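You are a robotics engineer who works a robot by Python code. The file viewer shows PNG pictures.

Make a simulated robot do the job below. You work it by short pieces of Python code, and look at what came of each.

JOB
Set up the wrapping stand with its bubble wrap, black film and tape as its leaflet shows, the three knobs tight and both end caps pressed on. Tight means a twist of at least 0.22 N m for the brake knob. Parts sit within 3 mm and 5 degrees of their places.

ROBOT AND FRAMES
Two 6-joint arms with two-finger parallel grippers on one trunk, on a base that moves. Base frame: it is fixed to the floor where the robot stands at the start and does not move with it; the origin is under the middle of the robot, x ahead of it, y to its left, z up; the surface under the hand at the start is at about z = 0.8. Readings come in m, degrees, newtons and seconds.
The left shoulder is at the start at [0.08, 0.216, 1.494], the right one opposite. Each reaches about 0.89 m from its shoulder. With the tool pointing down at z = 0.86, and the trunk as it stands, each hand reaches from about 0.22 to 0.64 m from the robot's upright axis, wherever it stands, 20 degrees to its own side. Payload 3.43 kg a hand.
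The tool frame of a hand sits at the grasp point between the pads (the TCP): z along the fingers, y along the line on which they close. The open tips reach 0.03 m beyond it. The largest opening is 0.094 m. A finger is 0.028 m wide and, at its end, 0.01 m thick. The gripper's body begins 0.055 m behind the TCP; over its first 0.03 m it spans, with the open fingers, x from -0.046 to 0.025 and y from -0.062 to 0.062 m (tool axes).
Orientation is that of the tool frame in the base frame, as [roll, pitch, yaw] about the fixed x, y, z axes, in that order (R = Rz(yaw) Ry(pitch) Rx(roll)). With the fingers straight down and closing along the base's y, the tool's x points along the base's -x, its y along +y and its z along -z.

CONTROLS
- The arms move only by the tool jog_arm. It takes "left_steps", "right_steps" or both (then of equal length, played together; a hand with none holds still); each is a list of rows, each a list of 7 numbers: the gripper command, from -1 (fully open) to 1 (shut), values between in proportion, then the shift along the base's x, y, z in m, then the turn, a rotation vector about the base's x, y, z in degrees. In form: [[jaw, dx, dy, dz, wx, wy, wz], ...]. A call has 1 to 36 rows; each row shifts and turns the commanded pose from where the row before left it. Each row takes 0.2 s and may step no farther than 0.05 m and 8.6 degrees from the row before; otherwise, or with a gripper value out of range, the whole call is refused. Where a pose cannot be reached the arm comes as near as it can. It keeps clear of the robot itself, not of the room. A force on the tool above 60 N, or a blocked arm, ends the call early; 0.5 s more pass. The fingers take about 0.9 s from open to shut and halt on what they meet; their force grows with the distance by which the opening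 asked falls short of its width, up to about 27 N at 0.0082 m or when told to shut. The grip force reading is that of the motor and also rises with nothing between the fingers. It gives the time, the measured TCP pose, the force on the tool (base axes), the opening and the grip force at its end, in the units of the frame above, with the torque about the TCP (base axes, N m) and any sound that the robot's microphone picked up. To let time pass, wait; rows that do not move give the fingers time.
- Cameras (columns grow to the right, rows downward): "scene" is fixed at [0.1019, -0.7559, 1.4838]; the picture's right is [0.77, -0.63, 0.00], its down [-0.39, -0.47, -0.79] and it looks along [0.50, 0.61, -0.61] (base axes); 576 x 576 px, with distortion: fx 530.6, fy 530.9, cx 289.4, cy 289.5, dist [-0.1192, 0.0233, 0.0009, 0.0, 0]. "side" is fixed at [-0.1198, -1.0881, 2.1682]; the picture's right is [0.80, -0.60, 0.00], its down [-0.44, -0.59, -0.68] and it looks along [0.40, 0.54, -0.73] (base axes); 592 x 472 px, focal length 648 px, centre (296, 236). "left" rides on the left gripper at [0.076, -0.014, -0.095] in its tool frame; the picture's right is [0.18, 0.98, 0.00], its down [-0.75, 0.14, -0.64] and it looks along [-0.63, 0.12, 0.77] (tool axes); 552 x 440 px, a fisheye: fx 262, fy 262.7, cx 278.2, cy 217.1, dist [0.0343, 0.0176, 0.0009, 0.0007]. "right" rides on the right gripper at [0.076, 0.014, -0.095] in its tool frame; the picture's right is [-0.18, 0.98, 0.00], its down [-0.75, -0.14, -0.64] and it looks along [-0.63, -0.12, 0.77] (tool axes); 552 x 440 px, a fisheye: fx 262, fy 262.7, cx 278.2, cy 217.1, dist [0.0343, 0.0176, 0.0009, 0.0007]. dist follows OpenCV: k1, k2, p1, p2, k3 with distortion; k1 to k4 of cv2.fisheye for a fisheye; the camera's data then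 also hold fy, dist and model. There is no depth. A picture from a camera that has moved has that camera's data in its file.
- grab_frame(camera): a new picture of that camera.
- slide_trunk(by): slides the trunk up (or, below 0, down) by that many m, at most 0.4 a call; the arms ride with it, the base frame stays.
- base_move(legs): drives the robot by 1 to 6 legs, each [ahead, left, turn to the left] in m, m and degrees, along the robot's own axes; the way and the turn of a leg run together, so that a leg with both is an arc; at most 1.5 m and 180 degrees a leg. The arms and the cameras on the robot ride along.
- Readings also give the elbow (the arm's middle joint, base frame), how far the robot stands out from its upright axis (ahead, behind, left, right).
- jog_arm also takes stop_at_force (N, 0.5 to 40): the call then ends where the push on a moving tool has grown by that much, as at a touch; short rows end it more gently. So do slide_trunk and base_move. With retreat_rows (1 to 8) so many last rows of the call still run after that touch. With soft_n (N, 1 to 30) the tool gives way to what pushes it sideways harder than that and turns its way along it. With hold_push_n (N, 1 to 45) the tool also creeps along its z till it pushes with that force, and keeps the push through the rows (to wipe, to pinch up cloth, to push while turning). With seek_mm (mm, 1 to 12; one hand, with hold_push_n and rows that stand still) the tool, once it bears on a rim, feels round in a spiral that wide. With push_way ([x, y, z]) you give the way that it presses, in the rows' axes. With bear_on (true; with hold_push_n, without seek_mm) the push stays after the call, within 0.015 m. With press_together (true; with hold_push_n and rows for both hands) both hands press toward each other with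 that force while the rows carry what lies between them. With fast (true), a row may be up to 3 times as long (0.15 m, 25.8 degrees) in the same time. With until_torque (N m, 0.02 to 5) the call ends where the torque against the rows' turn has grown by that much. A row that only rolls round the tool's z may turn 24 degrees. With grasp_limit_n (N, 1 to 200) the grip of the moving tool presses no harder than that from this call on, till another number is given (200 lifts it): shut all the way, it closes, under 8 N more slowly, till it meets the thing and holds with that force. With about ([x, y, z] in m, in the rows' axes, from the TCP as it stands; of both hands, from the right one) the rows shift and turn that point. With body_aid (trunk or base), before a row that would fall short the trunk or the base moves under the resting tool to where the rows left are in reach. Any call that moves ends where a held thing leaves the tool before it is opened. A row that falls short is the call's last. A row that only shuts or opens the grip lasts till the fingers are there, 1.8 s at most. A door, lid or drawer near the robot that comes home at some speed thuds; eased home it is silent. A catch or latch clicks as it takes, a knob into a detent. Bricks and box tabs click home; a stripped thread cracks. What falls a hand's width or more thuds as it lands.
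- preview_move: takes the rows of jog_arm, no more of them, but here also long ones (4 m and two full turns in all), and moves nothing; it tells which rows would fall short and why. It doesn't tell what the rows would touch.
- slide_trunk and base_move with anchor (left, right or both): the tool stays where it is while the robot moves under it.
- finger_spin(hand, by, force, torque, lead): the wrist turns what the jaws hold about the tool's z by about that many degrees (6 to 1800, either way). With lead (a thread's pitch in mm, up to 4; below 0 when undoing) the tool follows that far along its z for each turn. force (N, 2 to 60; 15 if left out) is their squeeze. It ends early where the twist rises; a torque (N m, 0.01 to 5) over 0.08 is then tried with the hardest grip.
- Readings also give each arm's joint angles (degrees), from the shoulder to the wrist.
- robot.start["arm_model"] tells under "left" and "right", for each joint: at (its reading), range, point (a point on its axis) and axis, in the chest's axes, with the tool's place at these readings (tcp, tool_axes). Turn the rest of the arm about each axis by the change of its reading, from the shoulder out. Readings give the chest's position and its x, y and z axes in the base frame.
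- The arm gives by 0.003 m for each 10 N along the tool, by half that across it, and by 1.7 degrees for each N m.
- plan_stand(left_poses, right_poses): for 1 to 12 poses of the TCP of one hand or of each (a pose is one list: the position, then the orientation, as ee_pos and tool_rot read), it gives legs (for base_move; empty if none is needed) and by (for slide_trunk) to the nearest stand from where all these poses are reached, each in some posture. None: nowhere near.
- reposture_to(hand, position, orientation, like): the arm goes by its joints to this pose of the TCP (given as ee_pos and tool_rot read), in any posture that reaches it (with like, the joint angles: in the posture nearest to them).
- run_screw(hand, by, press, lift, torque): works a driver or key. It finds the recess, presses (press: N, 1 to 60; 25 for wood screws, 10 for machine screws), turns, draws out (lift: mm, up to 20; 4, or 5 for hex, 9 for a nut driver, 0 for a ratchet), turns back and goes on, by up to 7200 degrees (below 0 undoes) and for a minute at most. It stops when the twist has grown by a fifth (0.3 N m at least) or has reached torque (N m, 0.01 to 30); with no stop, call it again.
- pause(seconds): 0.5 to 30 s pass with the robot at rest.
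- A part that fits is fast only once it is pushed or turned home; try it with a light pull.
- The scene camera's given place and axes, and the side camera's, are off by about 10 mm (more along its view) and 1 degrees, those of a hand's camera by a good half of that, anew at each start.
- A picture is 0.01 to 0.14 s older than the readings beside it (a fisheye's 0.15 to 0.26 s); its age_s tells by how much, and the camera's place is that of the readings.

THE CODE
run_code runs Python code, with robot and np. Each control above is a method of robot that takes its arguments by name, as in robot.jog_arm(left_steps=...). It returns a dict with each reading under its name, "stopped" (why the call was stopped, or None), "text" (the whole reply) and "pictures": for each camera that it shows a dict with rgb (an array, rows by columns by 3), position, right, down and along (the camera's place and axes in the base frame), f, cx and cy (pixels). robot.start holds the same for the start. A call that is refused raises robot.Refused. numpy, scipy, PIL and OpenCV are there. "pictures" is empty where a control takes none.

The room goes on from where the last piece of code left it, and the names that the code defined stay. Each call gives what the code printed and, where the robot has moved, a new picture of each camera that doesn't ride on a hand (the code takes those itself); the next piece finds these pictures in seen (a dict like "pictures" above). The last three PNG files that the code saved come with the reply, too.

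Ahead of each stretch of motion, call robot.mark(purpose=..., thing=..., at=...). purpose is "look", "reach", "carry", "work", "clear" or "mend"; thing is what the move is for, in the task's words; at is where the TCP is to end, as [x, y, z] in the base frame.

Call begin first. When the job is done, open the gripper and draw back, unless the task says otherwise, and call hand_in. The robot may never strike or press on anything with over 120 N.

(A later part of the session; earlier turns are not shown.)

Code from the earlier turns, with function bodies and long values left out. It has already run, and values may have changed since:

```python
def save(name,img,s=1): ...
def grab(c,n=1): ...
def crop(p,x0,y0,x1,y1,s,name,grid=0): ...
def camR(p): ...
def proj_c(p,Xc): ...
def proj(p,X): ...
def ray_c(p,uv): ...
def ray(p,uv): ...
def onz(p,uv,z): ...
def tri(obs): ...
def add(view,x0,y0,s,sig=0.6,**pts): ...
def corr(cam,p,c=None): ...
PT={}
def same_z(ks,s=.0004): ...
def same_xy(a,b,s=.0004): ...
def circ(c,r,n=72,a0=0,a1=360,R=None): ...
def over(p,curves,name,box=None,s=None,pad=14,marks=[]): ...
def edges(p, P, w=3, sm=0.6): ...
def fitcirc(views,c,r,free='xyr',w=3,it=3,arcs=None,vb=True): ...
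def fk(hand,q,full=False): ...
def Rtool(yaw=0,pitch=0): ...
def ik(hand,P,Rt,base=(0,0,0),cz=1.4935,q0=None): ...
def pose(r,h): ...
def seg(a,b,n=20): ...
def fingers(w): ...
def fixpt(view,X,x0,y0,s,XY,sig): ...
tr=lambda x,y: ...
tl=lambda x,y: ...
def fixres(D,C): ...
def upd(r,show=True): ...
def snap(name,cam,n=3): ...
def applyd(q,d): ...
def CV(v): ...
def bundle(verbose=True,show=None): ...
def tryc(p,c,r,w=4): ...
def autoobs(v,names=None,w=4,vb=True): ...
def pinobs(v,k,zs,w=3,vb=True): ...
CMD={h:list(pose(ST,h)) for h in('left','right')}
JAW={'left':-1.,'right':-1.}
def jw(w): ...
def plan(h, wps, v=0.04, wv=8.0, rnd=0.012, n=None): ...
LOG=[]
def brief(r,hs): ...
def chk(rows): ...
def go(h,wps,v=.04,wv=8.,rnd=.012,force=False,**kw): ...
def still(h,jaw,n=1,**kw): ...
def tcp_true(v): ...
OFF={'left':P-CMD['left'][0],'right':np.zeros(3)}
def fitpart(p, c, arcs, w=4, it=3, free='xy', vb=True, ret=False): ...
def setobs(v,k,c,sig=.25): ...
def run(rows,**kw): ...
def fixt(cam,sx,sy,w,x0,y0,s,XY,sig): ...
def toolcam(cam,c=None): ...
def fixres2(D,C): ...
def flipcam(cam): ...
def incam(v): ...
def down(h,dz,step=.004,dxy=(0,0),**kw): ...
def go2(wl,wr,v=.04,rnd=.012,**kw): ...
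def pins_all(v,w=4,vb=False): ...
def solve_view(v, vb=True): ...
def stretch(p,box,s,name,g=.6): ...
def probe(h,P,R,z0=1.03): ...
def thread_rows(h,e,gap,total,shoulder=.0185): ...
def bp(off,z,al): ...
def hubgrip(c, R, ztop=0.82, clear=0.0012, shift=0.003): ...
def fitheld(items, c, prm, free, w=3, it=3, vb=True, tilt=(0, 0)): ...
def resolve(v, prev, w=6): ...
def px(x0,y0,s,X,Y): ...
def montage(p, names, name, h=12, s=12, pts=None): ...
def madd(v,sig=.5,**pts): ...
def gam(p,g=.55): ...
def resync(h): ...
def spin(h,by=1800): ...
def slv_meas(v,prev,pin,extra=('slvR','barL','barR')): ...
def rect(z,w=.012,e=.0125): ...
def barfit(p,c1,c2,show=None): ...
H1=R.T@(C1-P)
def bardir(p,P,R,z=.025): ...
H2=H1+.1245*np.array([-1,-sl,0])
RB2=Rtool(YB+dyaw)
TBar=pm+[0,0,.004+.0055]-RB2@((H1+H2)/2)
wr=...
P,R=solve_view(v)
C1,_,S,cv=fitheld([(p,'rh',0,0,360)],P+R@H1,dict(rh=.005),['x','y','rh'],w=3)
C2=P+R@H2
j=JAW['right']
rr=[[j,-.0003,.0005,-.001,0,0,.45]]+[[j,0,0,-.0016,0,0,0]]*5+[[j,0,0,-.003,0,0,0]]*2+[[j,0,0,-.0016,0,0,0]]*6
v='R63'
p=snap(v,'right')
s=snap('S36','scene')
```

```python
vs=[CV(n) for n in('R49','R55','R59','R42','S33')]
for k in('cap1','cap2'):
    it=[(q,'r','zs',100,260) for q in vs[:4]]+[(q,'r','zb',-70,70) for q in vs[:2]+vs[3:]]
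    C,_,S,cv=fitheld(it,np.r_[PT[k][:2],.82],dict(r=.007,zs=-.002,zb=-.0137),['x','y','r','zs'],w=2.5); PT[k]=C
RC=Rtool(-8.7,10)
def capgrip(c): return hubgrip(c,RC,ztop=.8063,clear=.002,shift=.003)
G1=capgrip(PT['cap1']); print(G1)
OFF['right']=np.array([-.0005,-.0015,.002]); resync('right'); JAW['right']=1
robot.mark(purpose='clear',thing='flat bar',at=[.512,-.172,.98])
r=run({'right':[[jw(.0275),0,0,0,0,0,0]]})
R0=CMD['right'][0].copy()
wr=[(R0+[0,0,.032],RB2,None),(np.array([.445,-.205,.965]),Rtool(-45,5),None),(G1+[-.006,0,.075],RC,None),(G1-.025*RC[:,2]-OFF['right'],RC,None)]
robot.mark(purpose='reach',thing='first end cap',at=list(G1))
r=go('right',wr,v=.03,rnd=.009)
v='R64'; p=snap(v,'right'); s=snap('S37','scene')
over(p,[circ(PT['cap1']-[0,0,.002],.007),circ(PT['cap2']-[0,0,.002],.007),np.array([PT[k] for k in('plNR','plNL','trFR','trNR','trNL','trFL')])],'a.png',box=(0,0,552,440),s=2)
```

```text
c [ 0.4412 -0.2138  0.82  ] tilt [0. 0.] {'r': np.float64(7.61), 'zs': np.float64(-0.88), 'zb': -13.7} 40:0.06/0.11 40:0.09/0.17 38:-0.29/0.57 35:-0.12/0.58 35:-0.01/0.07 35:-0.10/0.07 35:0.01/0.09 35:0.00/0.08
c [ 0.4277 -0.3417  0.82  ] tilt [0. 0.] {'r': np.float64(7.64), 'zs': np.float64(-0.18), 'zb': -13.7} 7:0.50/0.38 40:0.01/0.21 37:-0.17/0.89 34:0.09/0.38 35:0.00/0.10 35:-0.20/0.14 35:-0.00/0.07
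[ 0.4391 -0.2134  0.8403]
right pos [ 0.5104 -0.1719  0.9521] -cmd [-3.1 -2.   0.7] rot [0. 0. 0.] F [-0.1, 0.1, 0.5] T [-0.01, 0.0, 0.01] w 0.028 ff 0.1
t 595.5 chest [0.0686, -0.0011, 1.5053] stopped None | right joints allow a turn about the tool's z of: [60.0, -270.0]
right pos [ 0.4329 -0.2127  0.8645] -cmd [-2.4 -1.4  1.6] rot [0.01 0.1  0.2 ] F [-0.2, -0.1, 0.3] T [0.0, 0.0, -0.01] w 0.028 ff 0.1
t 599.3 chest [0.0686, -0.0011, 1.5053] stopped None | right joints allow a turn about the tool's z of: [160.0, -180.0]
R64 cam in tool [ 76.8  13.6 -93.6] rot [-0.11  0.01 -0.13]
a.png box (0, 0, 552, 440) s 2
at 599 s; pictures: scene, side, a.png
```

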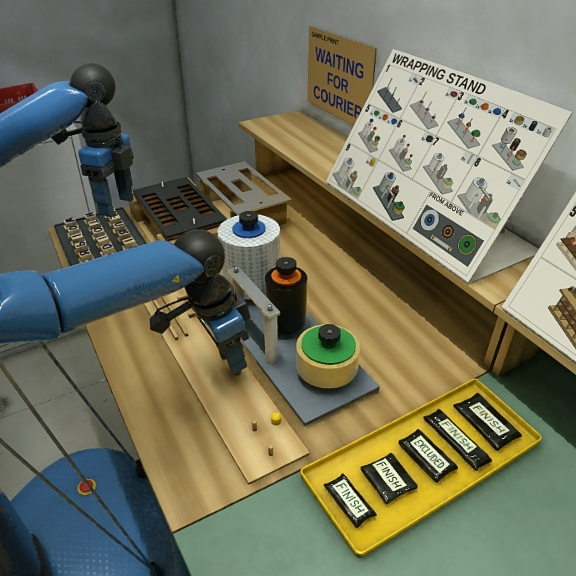

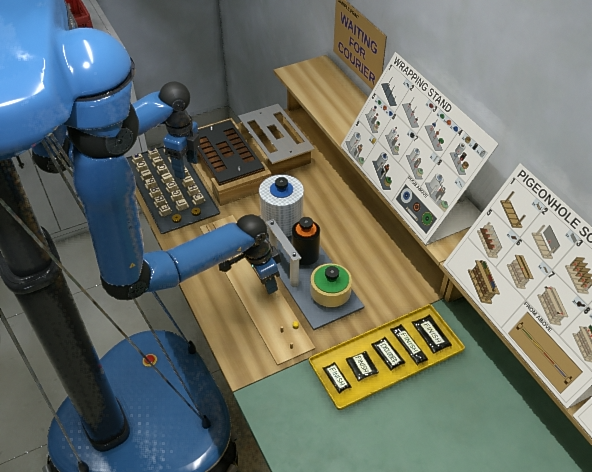

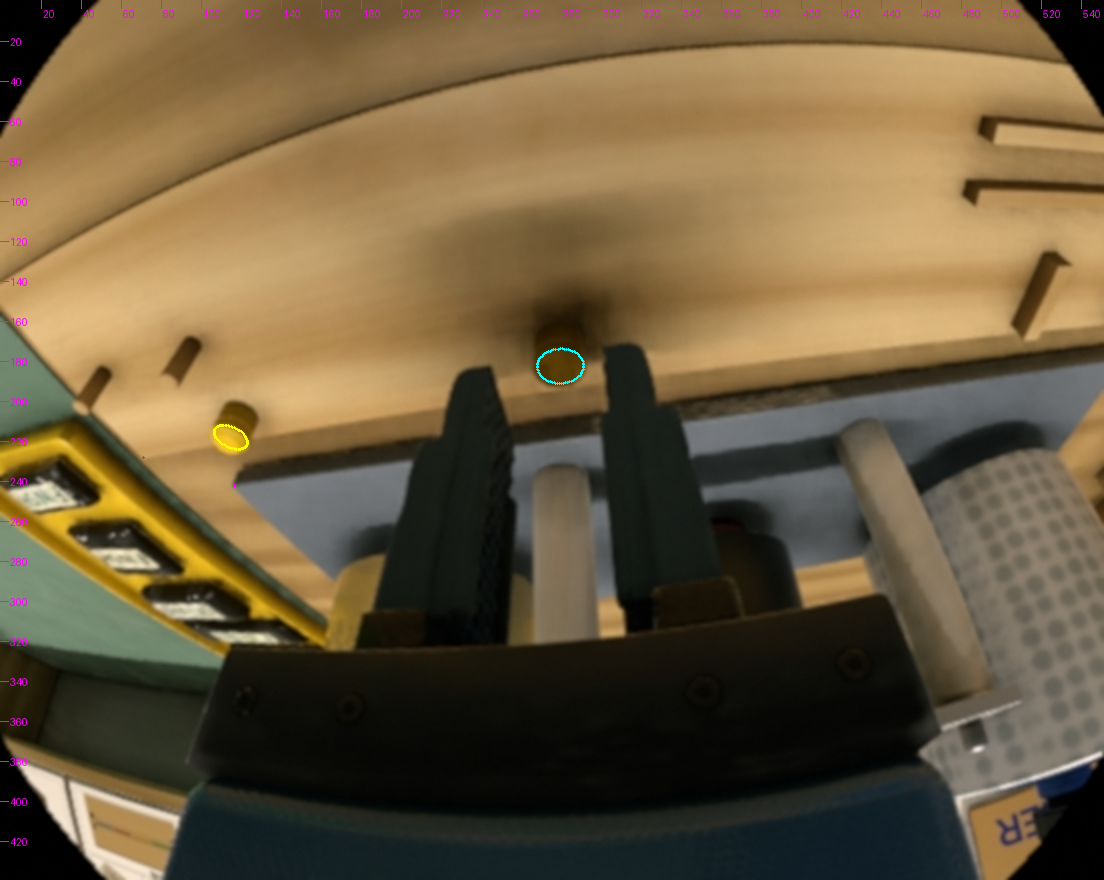

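```python
montage(p,['pLt','plNR','trFR'],'b.png')
Cc,_,S,cv=fitheld([(p,'r',-.001,100,260),(p,'r',-.0137,-70,70)],PT['cap1'],dict(r=.0076),['x','y'],w=3)
Cc2,_,S,cv2=fitheld([(p,'r',-.001,100,260),(p,'r',-.0137,-70,70)],PT['cap2'],dict(r=.0076),['x','y'],w=3)
over(gam(p),cv,'a.png',box=(245,145,315,210),s=12); print(tcp_true(v)[0])
```

```text
c [ 0.4408 -0.2141  0.82  ] tilt [0. 0.] {'r': 7.6} 40:-0.10/0.18 17:-0.10/0.14
c [ 0.4276 -0.3416  0.82  ] tilt [0. 0.] {'r': 7.6} 29:-0.31/0.49 35:-0.09/0.10
a.png box (245, 145, 315, 210) s 12
[ 0.4322 -0.214   0.8641]
at 599 s; pictures: b.png, a.png
```

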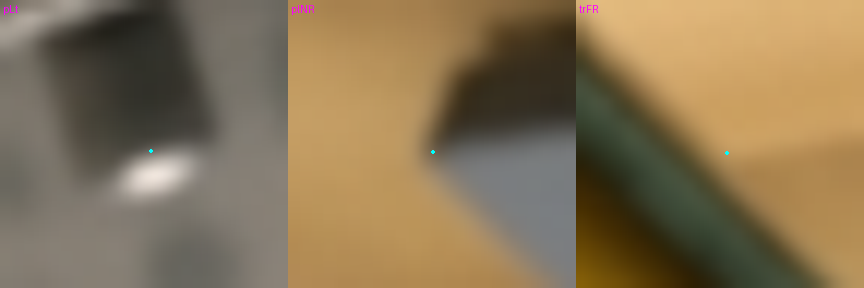

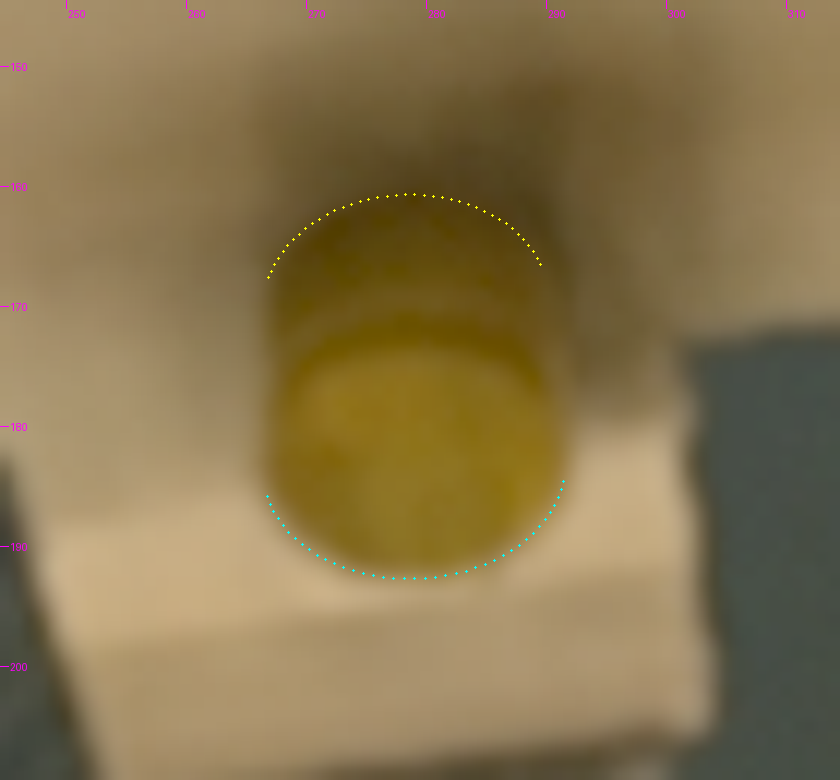

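```python
P,R=tcp_true(v); dr=capgrip(Cc)-P+[0,-.0003,0]; print(dr)
n=6; w6=np.array([1,1,1,1,.8,.5]); w6/=w6.sum()
rr=np.c_[np.full(n,jw(.024)),np.outer(w6,dr),np.zeros((n,3))]
r=run({'right':rr},stop_at_force=3)
if not r['stopped']: r=run({'right':[[1,0,0,0,0,0,0]]})
v='R65'; p=snap(v,'right'); s=snap('S38','scene')
montage(p,['pLt','plNR','trFR'],'b.png'); crop(gam(p),235,150,325,240,10,'a.png',10)
```

```text
[ 0.0064 -0.0001 -0.0238]
right pos [ 0.4389 -0.214   0.8406] -cmd [-2.8 -2.6  1.5] rot [0.03 0.2  0.2 ] F [0.1, -0.4, 0.6] T [-0.01, -0.02, -0.02] w 0.0239 ff 0.1
t 600.9 chest [0.0687, -0.0011, 1.5053] stopped None | right joints allow a turn about the tool's z of: [160.0, -180.0]
right pos [ 0.4391 -0.214   0.8403] -cmd [-2.6 -2.6  1.2] rot [0.03 0.2  0.2 ] F [0.5, 0.5, 0.0] T [0.01, 0.02, 0.02] w 0.015 ff 26.8
t 601.4 chest [0.0687, -0.0011, 1.5053] stopped None | right joints allow a turn about the tool's z of: [160.0, -180.0]
R65 cam in tool [ 77.1  14.8 -94.7] rot [-0.07  0.04 -0.02]
at 601 s; pictures: scene, side, b.png, a.png
```

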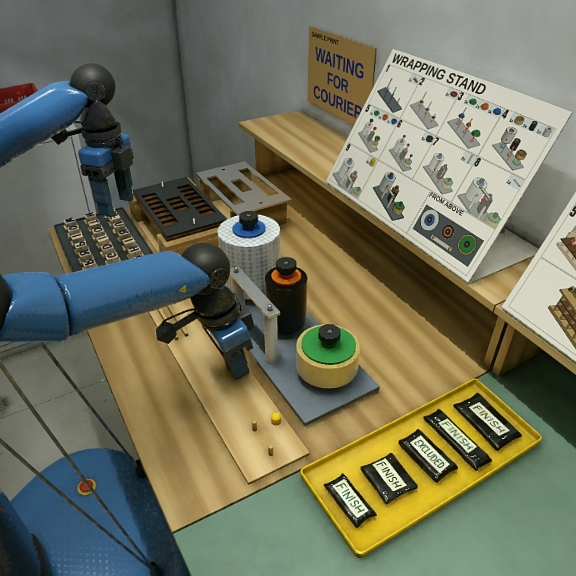

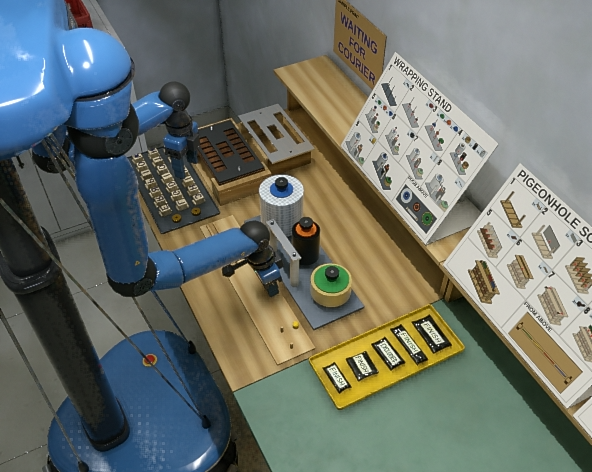

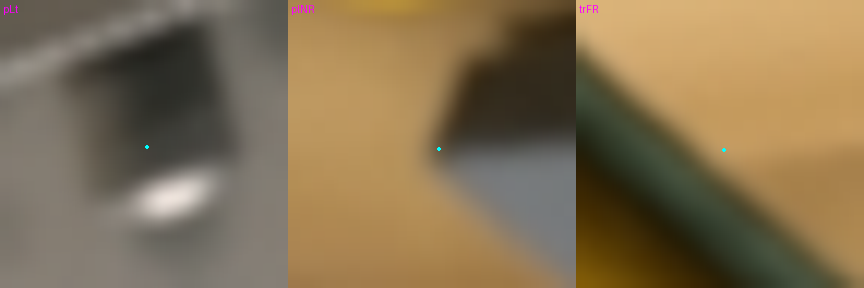

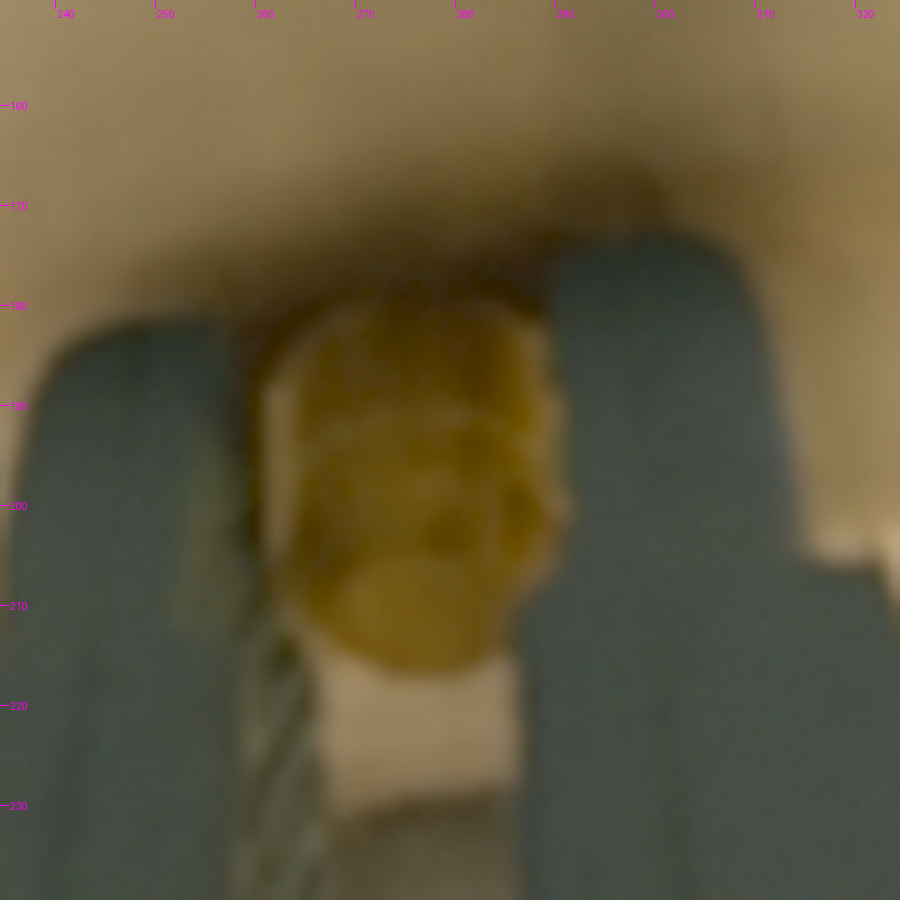

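```python
madd(v,sig=.6,pLt=(164,196),plNR=(431,163),trFR=(737,173)); P,R=solve_view(v); p=CV(v)
Cc,_,S,cv=fitheld([(p,'r',-.001,140,215),(p,'r',-.0137,-50,50)],PT['cap1'],dict(r=.0076),['x','y'],w=4)
Cc2,_,S,cv2=fitheld([(p,'r',-.001,100,260),(p,'r',-.0137,-70,70)],PT['cap2'],dict(r=.0076),['x','y'],w=3)
print(PT['cap1'],PT['cap2']); print(np.round((Cc-P)*1e3,1),np.round((PT['cap1']-P)*1e3,1))
cb=np.r_[(Cc[:2]+PT['cap1'][:2])/2,.8063]; HC=R.T@(cb-P); HC[1]=.0005; print(HC)
over(gam(p),cv,'a.png',box=(245,160,310,230),s=12)
OFF['right']=np.array([-.0015,-.0013,.002])
TC=PT['pLt']+[0,0,.003]-RC@HC; print(TC)
R0=CMD['right'][0].copy()
wr=[(R0+[-.006,0,.04],RC,None),(np.array([.445,-.17,.975]),RC,None),(TC-OFF['right']+[-.018,-.012,.005],RC,None),(TC-OFF['right'],RC,None)]
print(chk({'right':plan('right',wr,.03)}))
```

```text
R65 n 3 0 rms 1.18 sd [0.46 0.47 0.49] tcp [ 0.4378 -0.2145  0.839 ] off [-3.9 -3.1 -0.1] rot [0.02 0.3  0.19]
c [ 0.4401 -0.214   0.82  ] tilt [0. 0.] {'r': 7.6} 18:-0.09/0.35 6:-1.08/0.11
c [ 0.4265 -0.34    0.82  ] tilt [0. 0.] {'r': 7.6} 21:-0.58/0.50 35:-0.02/0.11
[ 0.4412 -0.2138  0.82  ] [ 0.4277 -0.3417  0.82  ]
[  2.3   0.5 -19. ] [  3.4   0.7 -19. ]
[0.0028 0.0005 0.0327]
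a.png box (245, 160, 310, 230) s 12
[ 0.5179 -0.1103  0.9733]
every row is in reach
at 601 s; pictures: scene, side, a.png
```

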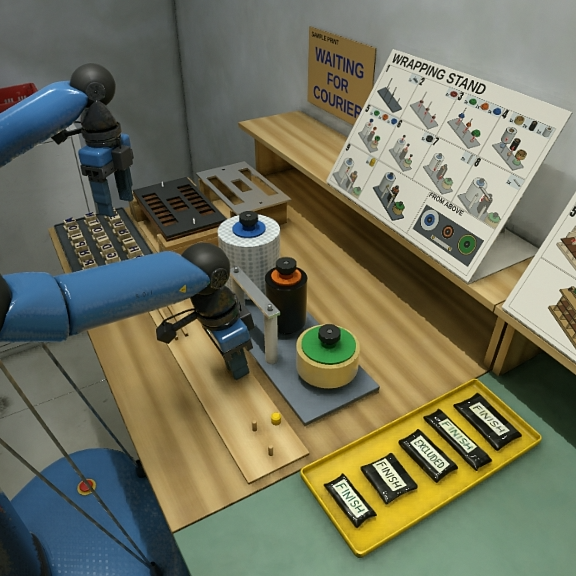

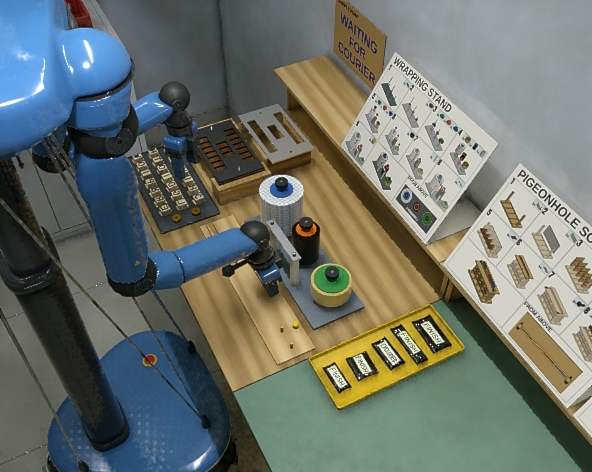

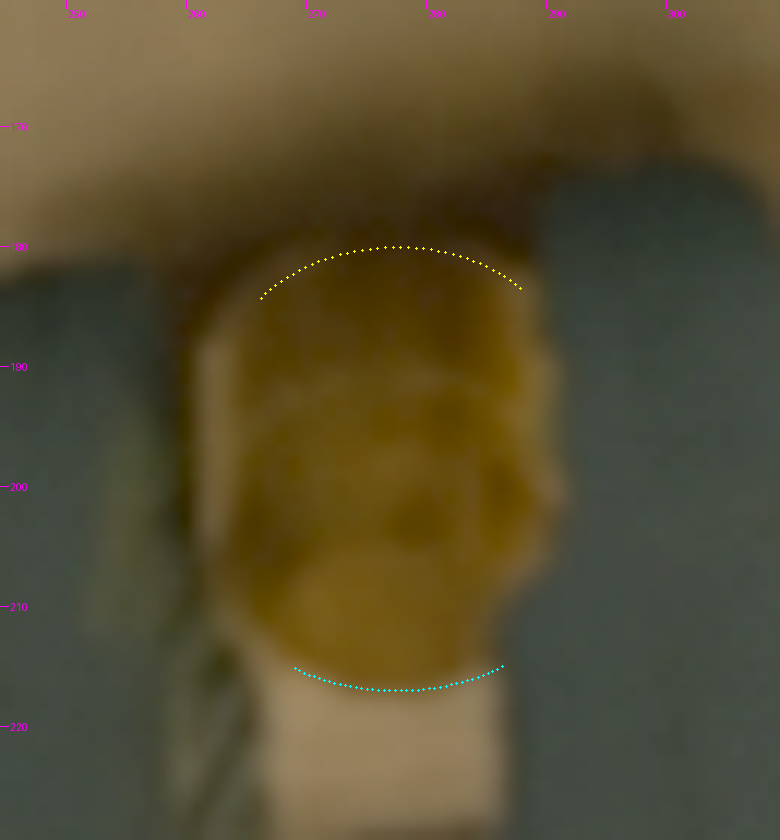

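```python
robot.mark(purpose='carry',thing='first end cap',at=list(TC-[0,0,.012]))
r=go('right',wr,v=.03,rnd=.009)
v='R66'; p=snap(v,'right'); s=snap('S39','scene')
over(p,[np.array([PT[k] for k in('plNR','plNL','sBt','sFt','sTt','pRt','pLt','trFR','trFL')])],'a.png',box=(0,0,552,440),s=2)
montage(p,['pRt','sBt','sFt','sTt','plNR','plNL','trFL','trFR'],'b.png')
crop(s,215,240,265,295,16,'c.png',10)
```

```text
right pos [ 0.5177 -0.111   0.9744] -cmd [-1.7 -2.   3.1] rot [0.03 0.2  0.2 ] F [-0.6, 0.4, 0.3] T [0.03, 0.01, 0.04] w 0.015 ff 26.9
t 604.1 chest [0.0687, -0.0012, 1.5053] stopped None | right joints allow a turn about the tool's z of: [140.0, -190.0]
R66 cam in tool [ 76.7  13.9 -94.7] rot [-0.11 -0.12 -0.06]
a.png box (0, 0, 552, 440) s 2
at 604 s; pictures: scene, side, a.png, b.png, c.png
```

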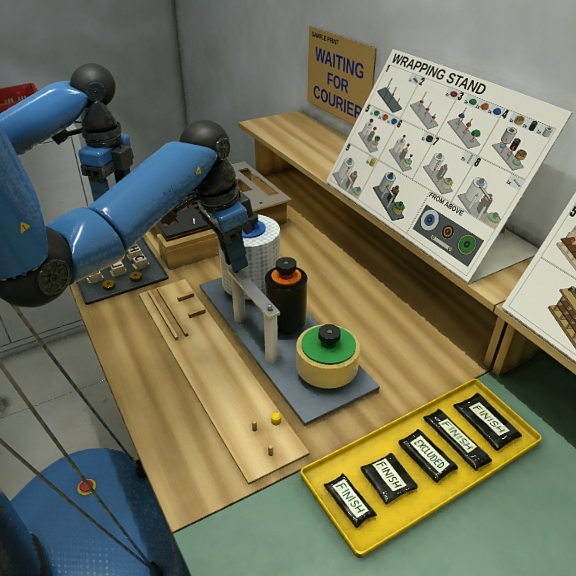

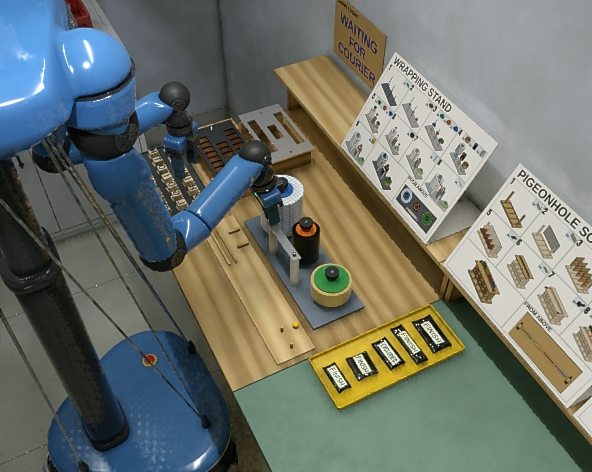

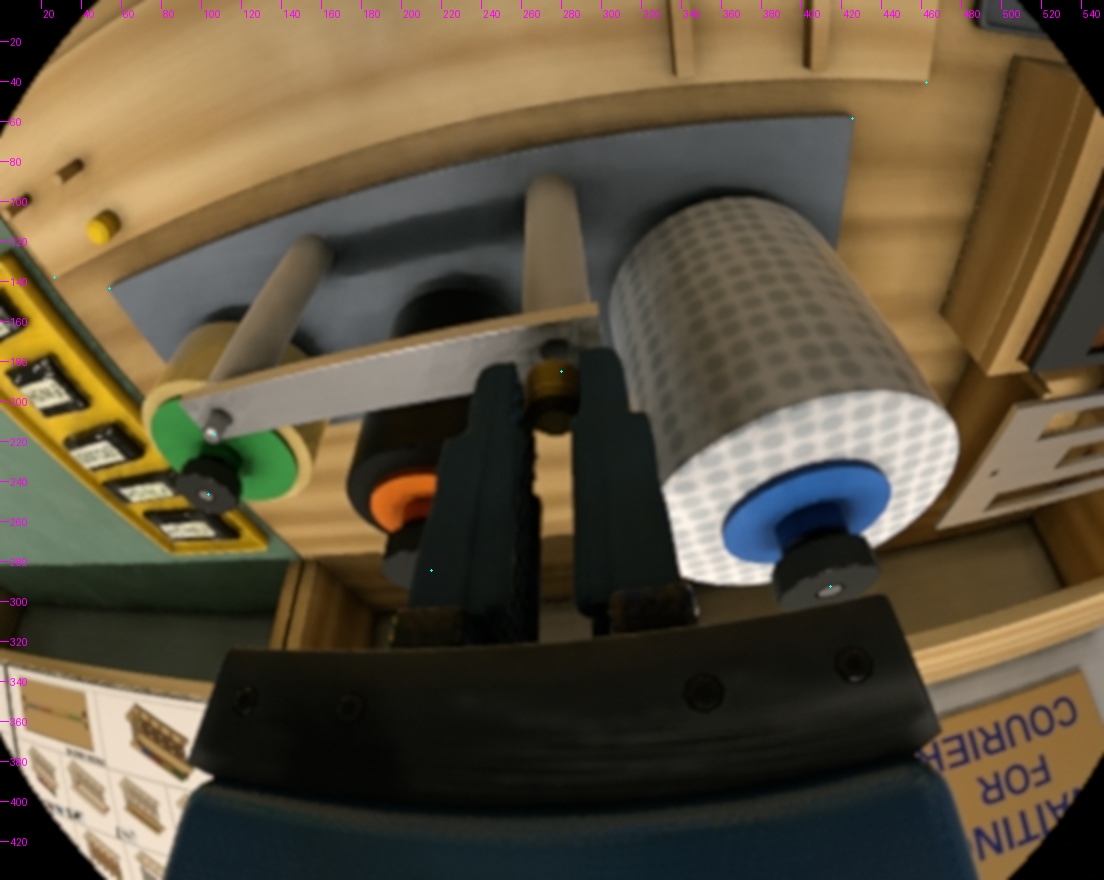

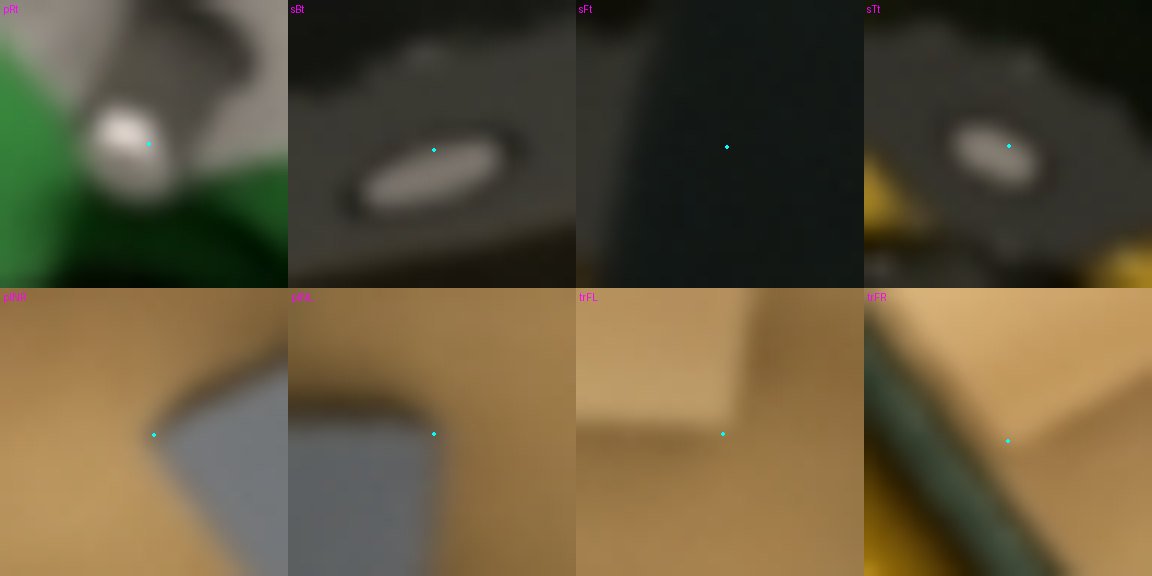

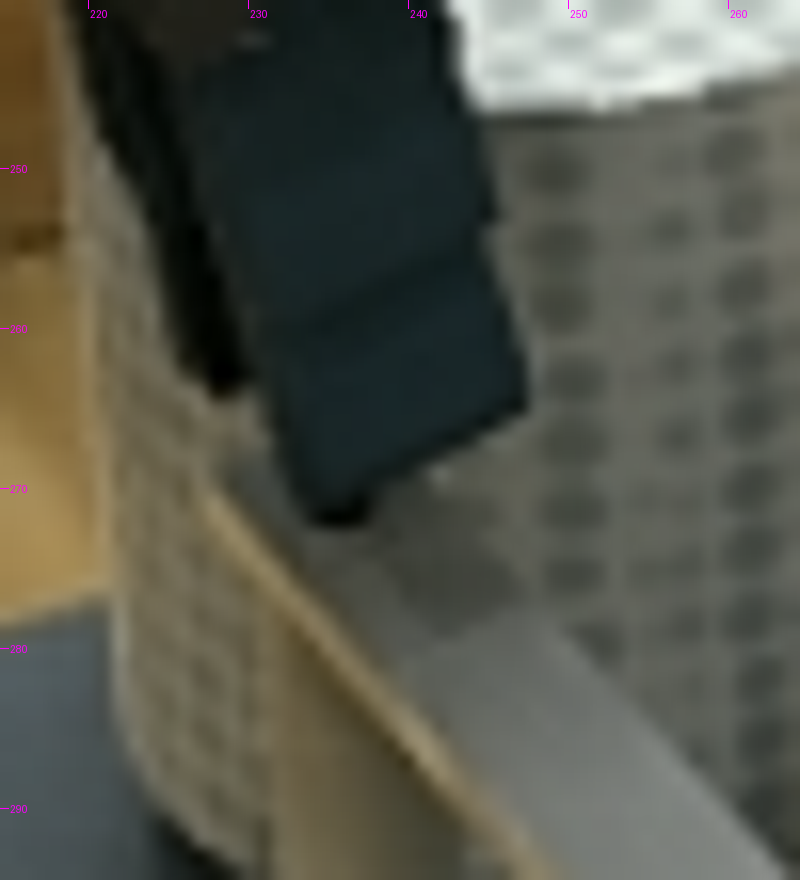

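```python
madd(v,sig=.4,pRt=(126,160),sBt=(431,175),sTt=(995,155)); madd(v,sig=.7,plNR=(146,436),plNL=(446,424),trFL=(730,430),trFR=(1011,450))
solve_view(v); P,R=solve_view(v); p=CV(v)
b0=P+R@HC; print('geo e',np.round((b0-PT['pLt'])*1e3,1))
Cc,_,S,cv=fitheld([(p,'r',.0127,140,215),(p,'r',0,-60,60)],b0,dict(r=.0078),['x','y'],w=3); print('fit e',np.round((Cc-PT['pLt'])*1e3,1))
over(gam(p,.5),cv+[circ(np.r_[PT['pLt'][:2],.9285],.005),circ(np.r_[PT['pLt'][:2],.9285],.004),circ(PT['pLt'],.003)],'a.png',box=(245,150,315,230),s=12)
pl=snap('L58','left'); over(pl,[circ(b0,.008),circ(PT['pLt'],.004),circ(PT['pRt'],.004)],'b.png',pad=40)
```

```text
R66 n 7 0 rms 0.66 sd [0.34 0.37 0.29] tcp [ 0.5177 -0.1115  0.9739] off [-1.7 -2.5  2.6] rot [0.05 0.07 0.26]
R66 n 7 0 rms 0.66 sd [0.34 0.37 0.29] tcp [ 0.5177 -0.1115  0.9739] off [-1.7 -2.5  2.6] rot [0.05 0.07 0.26]
geo e [-0.2 -1.2  3.6]
c [ 0.5201 -0.1114  0.9412] tilt [0. 0.] {'r': 7.8} 18:0.41/0.30 28:0.15/0.69
fit e [-0.8 -1.2  3.6]
a.png box (245, 150, 315, 230) s 12
L58 cam in tool [ 77.1 -14.2 -95.5] rot [ 0.18 -0.08  0.01]
b.png box (131, 277, 262, 378) s 9
at 604 s; pictures: a.png, b.png
```

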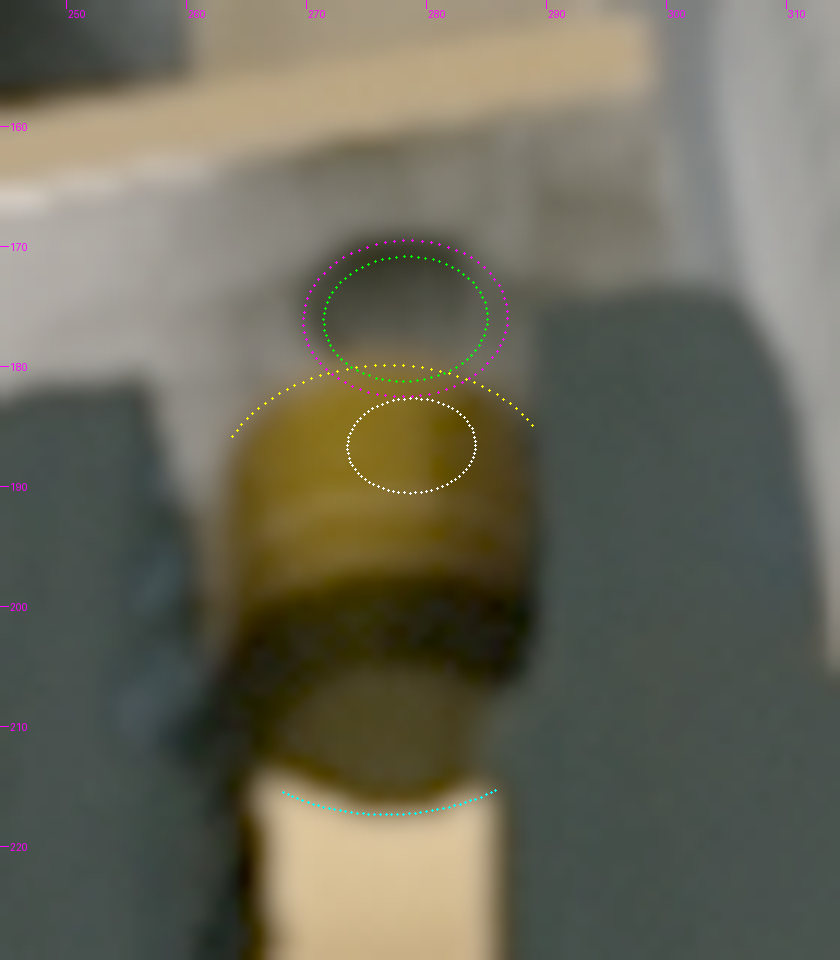

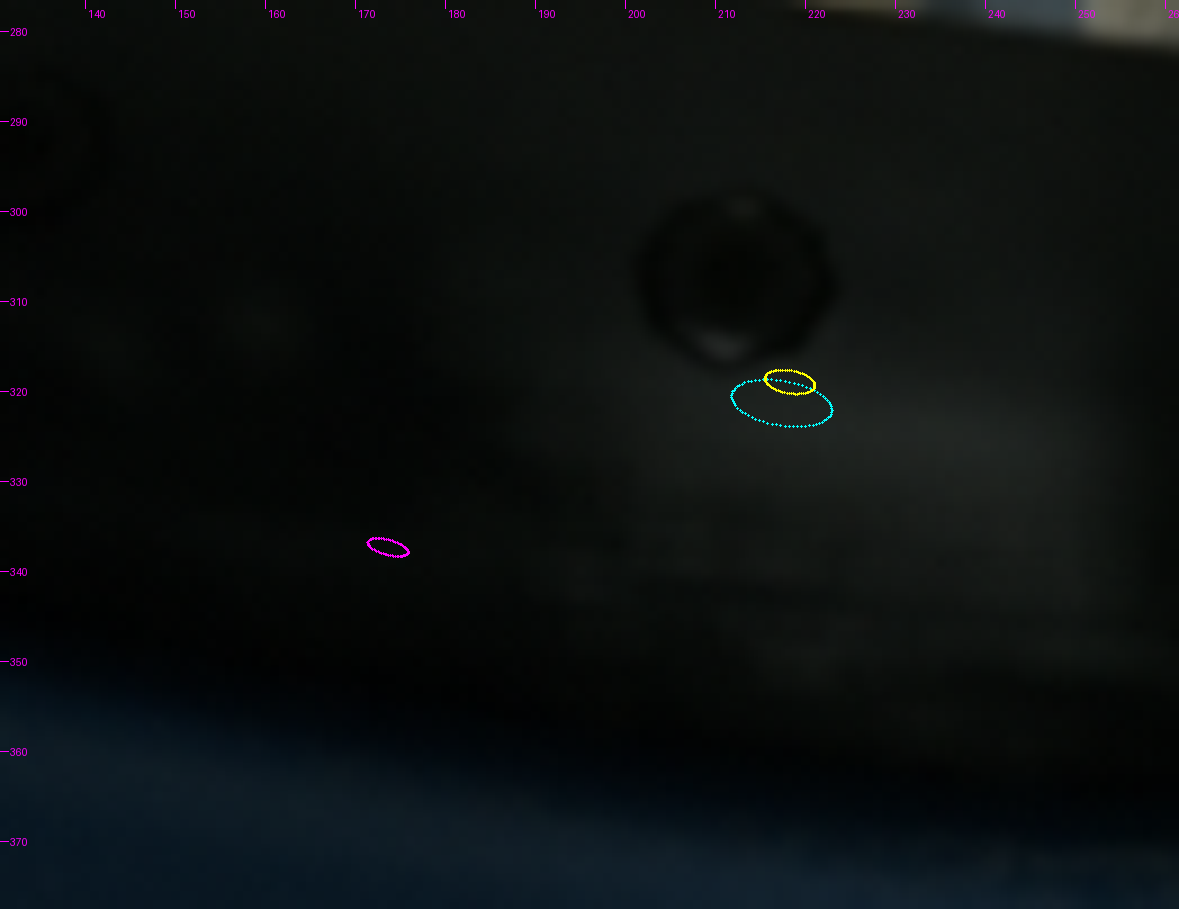

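```python
j=JAW['right']
rr=[[j,.0002,.0009,-.0005,0,0,0]]+[[j,0,0,-.0012,0,0,0]]*12
r=run({'right':rr},stop_at_force=3)
def cap_meas(v,prev,pin):
    p=snap(v,'right'); resolve(v,prev,w=7); P,R=solve_view(v); p=CV(v)
    b0=P+R@HC; print('geo e',np.round((b0-PT[pin])*1e3,1))
    Cc,_,S,cv=fitheld([(p,'r',.0127,140,215),(p,'r',0,-60,60)],b0,dict(r=.0078),['x','y'],w=3); print('fit e',np.round((Cc-PT[pin])*1e3,1))
    over(gam(p,.5),cv+[circ(np.r_[PT[pin][:2],.9285],.005)],'a.png',box=(245,150,315,230),s=12)
    return p,P,R
p,P,R=cap_meas('R67','R66','pLt')
```

```text
right pos [ 0.5172 -0.1098  0.9627] -cmd [-2.4 -1.7  2.6] rot [0.03 0.2  0.2 ] F [-0.6, -0.8, 1.8] T [0.03, -0.01, 0.01] w 0.015 ff 27.5
t 606.8 chest [0.0687, -0.001, 1.5053] stopped stopped in row 11 (right hand): the force on the tool changed by as much as was asked; the commanded pose now lies on the row's line, as far along as the tool got | right joints allow a turn about the tool's z of: [140.0, -190.0] / stopped in row 11 (right hand): the force on the tool changed by as much as was asked; the commanded pose now lies on the row's line, as far along as the tool got
R67 cam in tool [ 76.2  14.2 -95.4] rot [-0.06  0.1  -0.16]
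R67 pRt [-1.   1.2] 0.98 | sBt [-0.1 -9.2] 0.72 | sTt [-0.8  0.5] 0.98 | plNR [-1.   0.3] 1.00 | plNL [ 0.4 -1.1] 1.00 | trFL [ 0.5 -1.2] 1.00 | trFR [-1.1  0.2] 1.00
R67 n 6 0 rms 0.82 sd [0.42 0.51 0.38] tcp [ 0.5176 -0.1107  0.9629] off [-2.1 -2.6  2.8] rot [0.09 0.25 0.28]
geo e [-0.5 -0.3 -7.4]
c [ 0.5198 -0.1107  0.9302] tilt [0. 0.] {'r': 7.8} 18:0.34/0.40 21:0.11/0.25
fit e [-1.1 -0.5 -7.4]
a.png box (245, 150, 315, 230) s 12
at 607 s; pictures: scene, side, a.png
```

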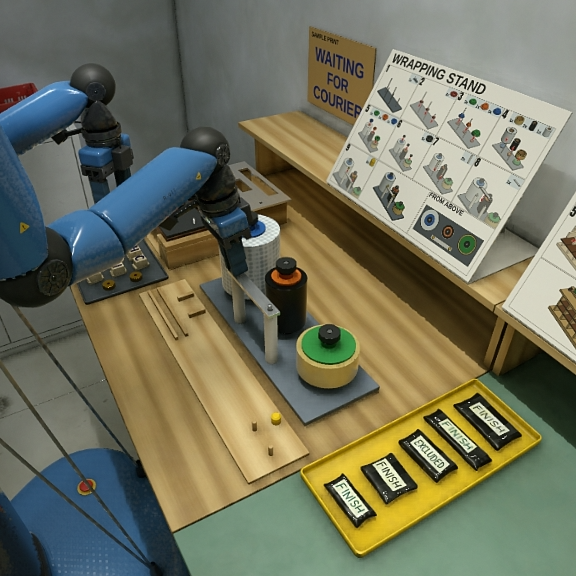

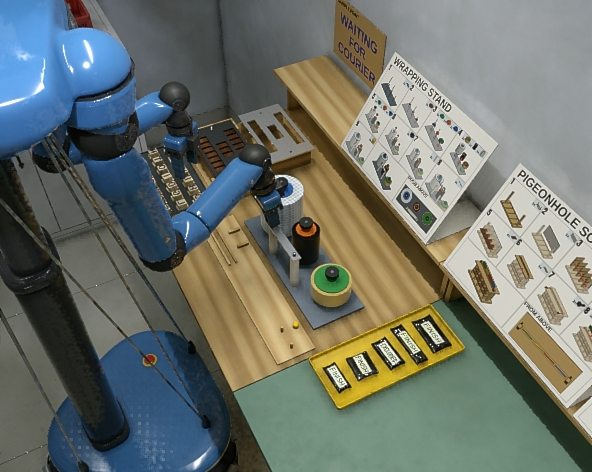

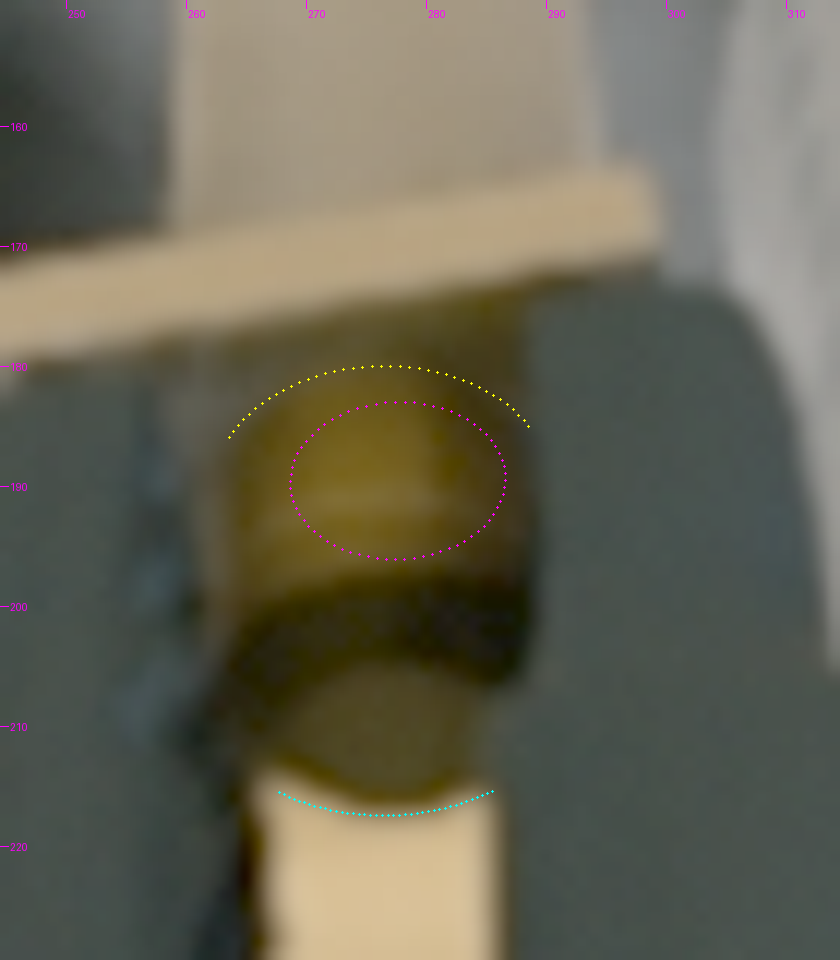

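```python
robot.mark(purpose='work',thing='first end cap',at=[.5176,-.1105,.961])
r=run({'right':[[j,0,0,0,0,0,0]]*8},hold_push_n=22,push_way=[0,0,-1]); print(LOG[-1][-400:]); print(r.get('right_mean force'))
p,P,R=cap_meas('R68','R67','pLt')
```

```text
right pos [ 0.518  -0.1092  0.9605] -cmd [-1.6 -1.1  0.4] rot [ 0.12 -0.52  0.14] F [-0.3, -2.0, 21.2] T [-0.03, -0.1, 0.05] w 0.015 ff 26.6
t 608.5 chest [0.0659, -0.0007, 1.5051] stopped None | right joints allow a turn about the tool's z of: [140.0, -190.0] / heard: snap
, -4.7, -90.2, 26.6]
right_elbow: [0.1805, -0.2058, 1.1463]
right joints allow a turn about the tool's z of: [140.0, -190.0]
trunk travel left (down, up): [-0.837, 0.003]
robot x, y, heading: [0.0698, -0.0001, -6.2]
stands out: [0.492, 0.392, 0.319, 0.321]
chest position: [0.0659, -0.0007, 1.5051]
chest axes: [[0.9945, -0.1047, 0.0016], [0.1047, 0.9945, 0.0001], [-0.0016, 0.0001, 1.0]]
heard: snap
[0.59, -1.63, 17.75]
R68 cam in tool [ 77.9  13.5 -94.9] rot [ 0.08 -0.01 -0.13]
R68 pRt [-1.6 -0.9] 0.99 | sTt [-1.1 -0.6] 0.96 | plNR [-0.8 -0.5] 1.00 | plNL [-0.  -1.2] 1.00 | trFL [ 0.2 -1.2] 1.00 | trFR [-0.7 -0.4] 1.00
R68 n 6 0 rms 0.76 sd [0.4  0.51 0.35] tcp [ 0.5172 -0.1105  0.961 ] off [-2.8 -3.9  3.3] rot [-0.   -0.56  0.22]
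geo e [-0.4 -0.2 -9.3]
c [ 0.5213 -0.111   0.9283] tilt [0. 0.] {'r': 7.8} 18:-0.41/0.31 24:-0.10/0.28
fit e [ 0.4 -0.8 -9.3]
a.png box (245, 150, 315, 230) s 12
at 609 s; pictures: scene, side, a.png
```

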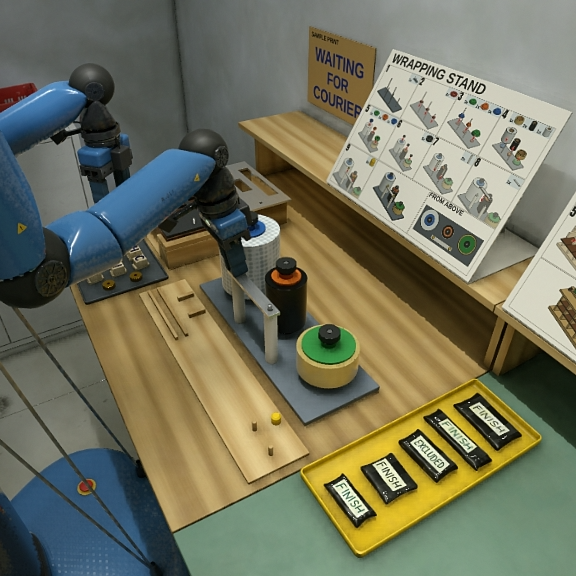

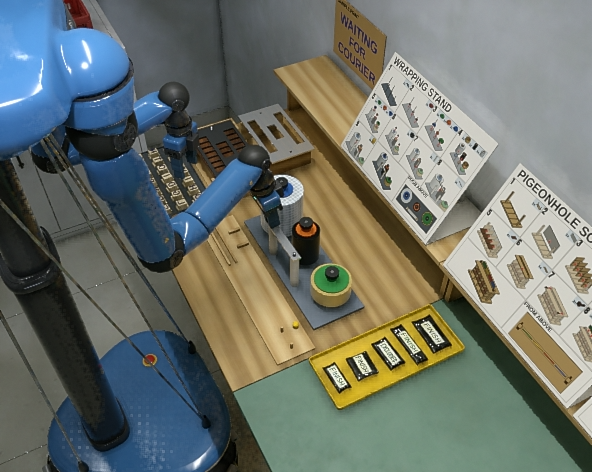

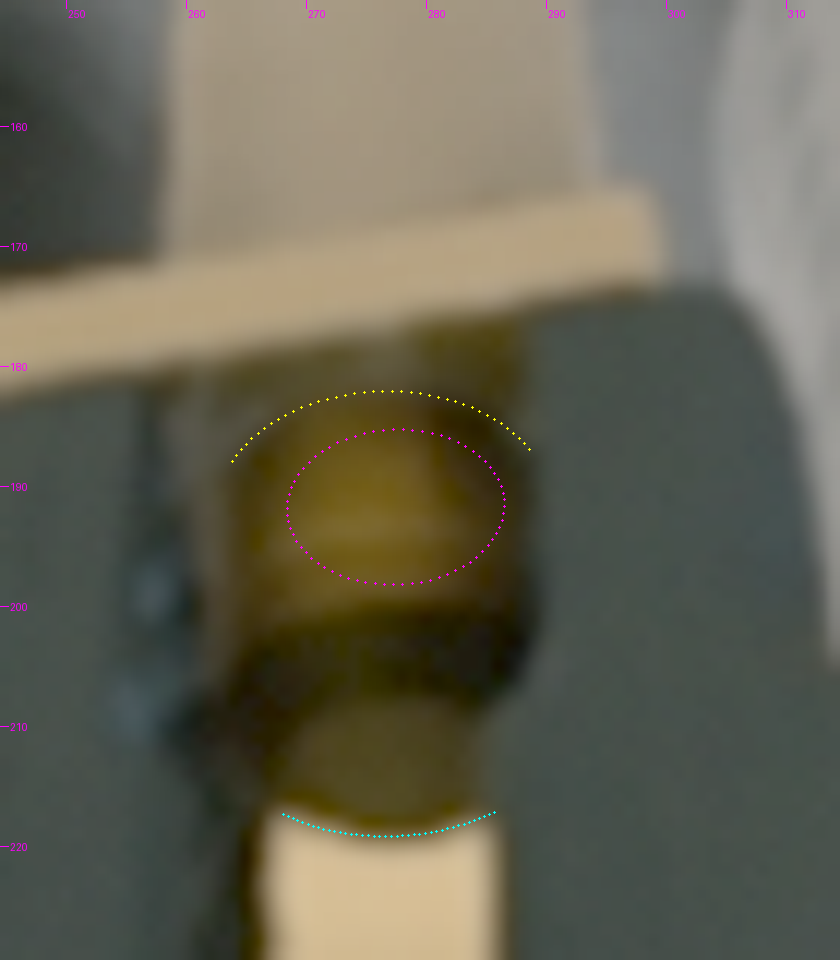

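```python
r=run({'right':[[j,0,0,.003,0,0,0],[j,0,0,.0028,0,0,0],[j,0,0,0,0,0,0],[j,0,0,0,0,0,0]]}); print(r.get('right_mean force'))
```

```text
right pos [ 0.5183 -0.1092  0.9607] -cmd [-1.8 -2.6 -2.8] rot [ 0.08 -0.11  0.42] F [1.8, 0.0, 9.3] T [0.0, -0.11, -0.03] w 0.015 ff 26.7
t 609.4 chest [0.0685, -0.0013, 1.5051] stopped None | right joints allow a turn about the tool's z of: [140.0, -190.0]
[1.29, -0.93, 9.04]
at 609 s; pictures: scene, side
```

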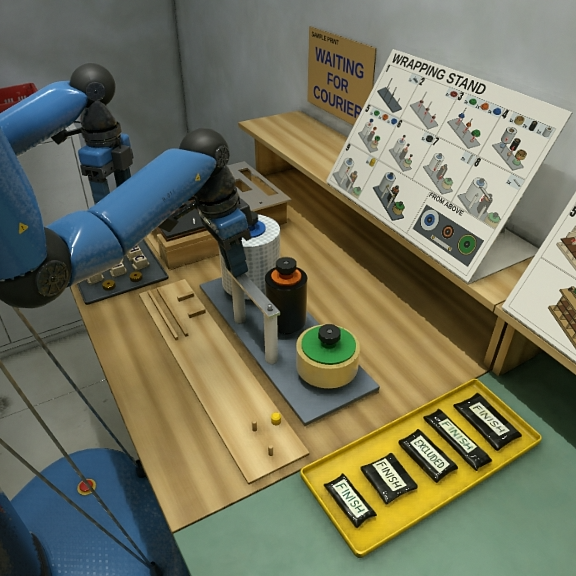

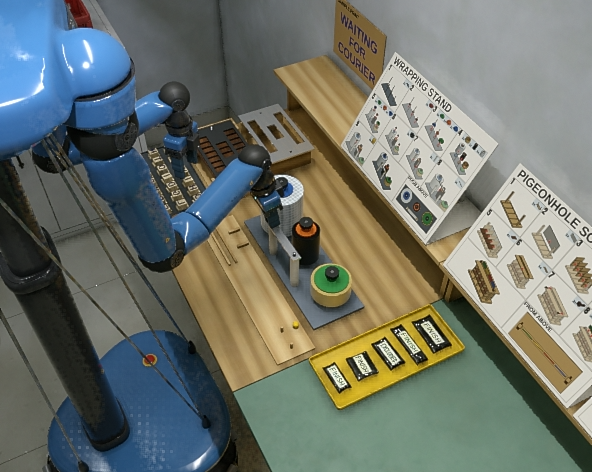

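```python
r=run({'right':[[j,0,0,.003,0,0,0],[j,0,0,.0025,0,0,0],[j,0,0,0,0,0,0],[j,0,0,0,0,0,0],[j,0,0,0,0,0,0]]}); print(r.get('right_mean force'))
p,P,R=cap_meas('R69','R68','pLt')
```

```text
right pos [ 0.5169 -0.1098  0.9617] -cmd [-3.2 -3.2 -7.3] rot [ 0.29 -0.04  0.45] F [3.7, 1.2, -1.4] T [0.08, -0.09, 0.0] w 0.015 ff 27.3
t 610.5 chest [0.0696, -0.001, 1.506] stopped None | right joints allow a turn about the tool's z of: [140.0, -190.0]
[3.06, 0.57, -1.47]
R69 cam in tool [ 74.3  14.4 -94.4] rot [0.08 0.09 0.12]
R69 pRt [-0.4  1.6] 0.99 | sTt [-0.3  0.8] 0.98 | plNR [-0.6  0.9] 1.00 | plNL [-0.4  0.5] 1.00 | trFL [-0.2  0.4] 1.00 | trFR [-0.6  0.8] 1.00
R69 n 6 0 rms 0.87 sd [0.38 0.53 0.38] tcp [ 0.5182 -0.1108  0.9617] off [-1.9 -4.2 -7.4] rot [0.28 0.05 0.29]
geo e [ 0.2 -0.4 -8.6]
c [ 0.5221 -0.1112  0.929 ] tilt [0. 0.] {'r': 7.8} 18:-0.43/0.26 20:-0.18/0.23
fit e [ 1.2 -0.9 -8.6]
a.png box (245, 150, 315, 230) s 12
at 611 s; pictures: scene, side, a.png
```

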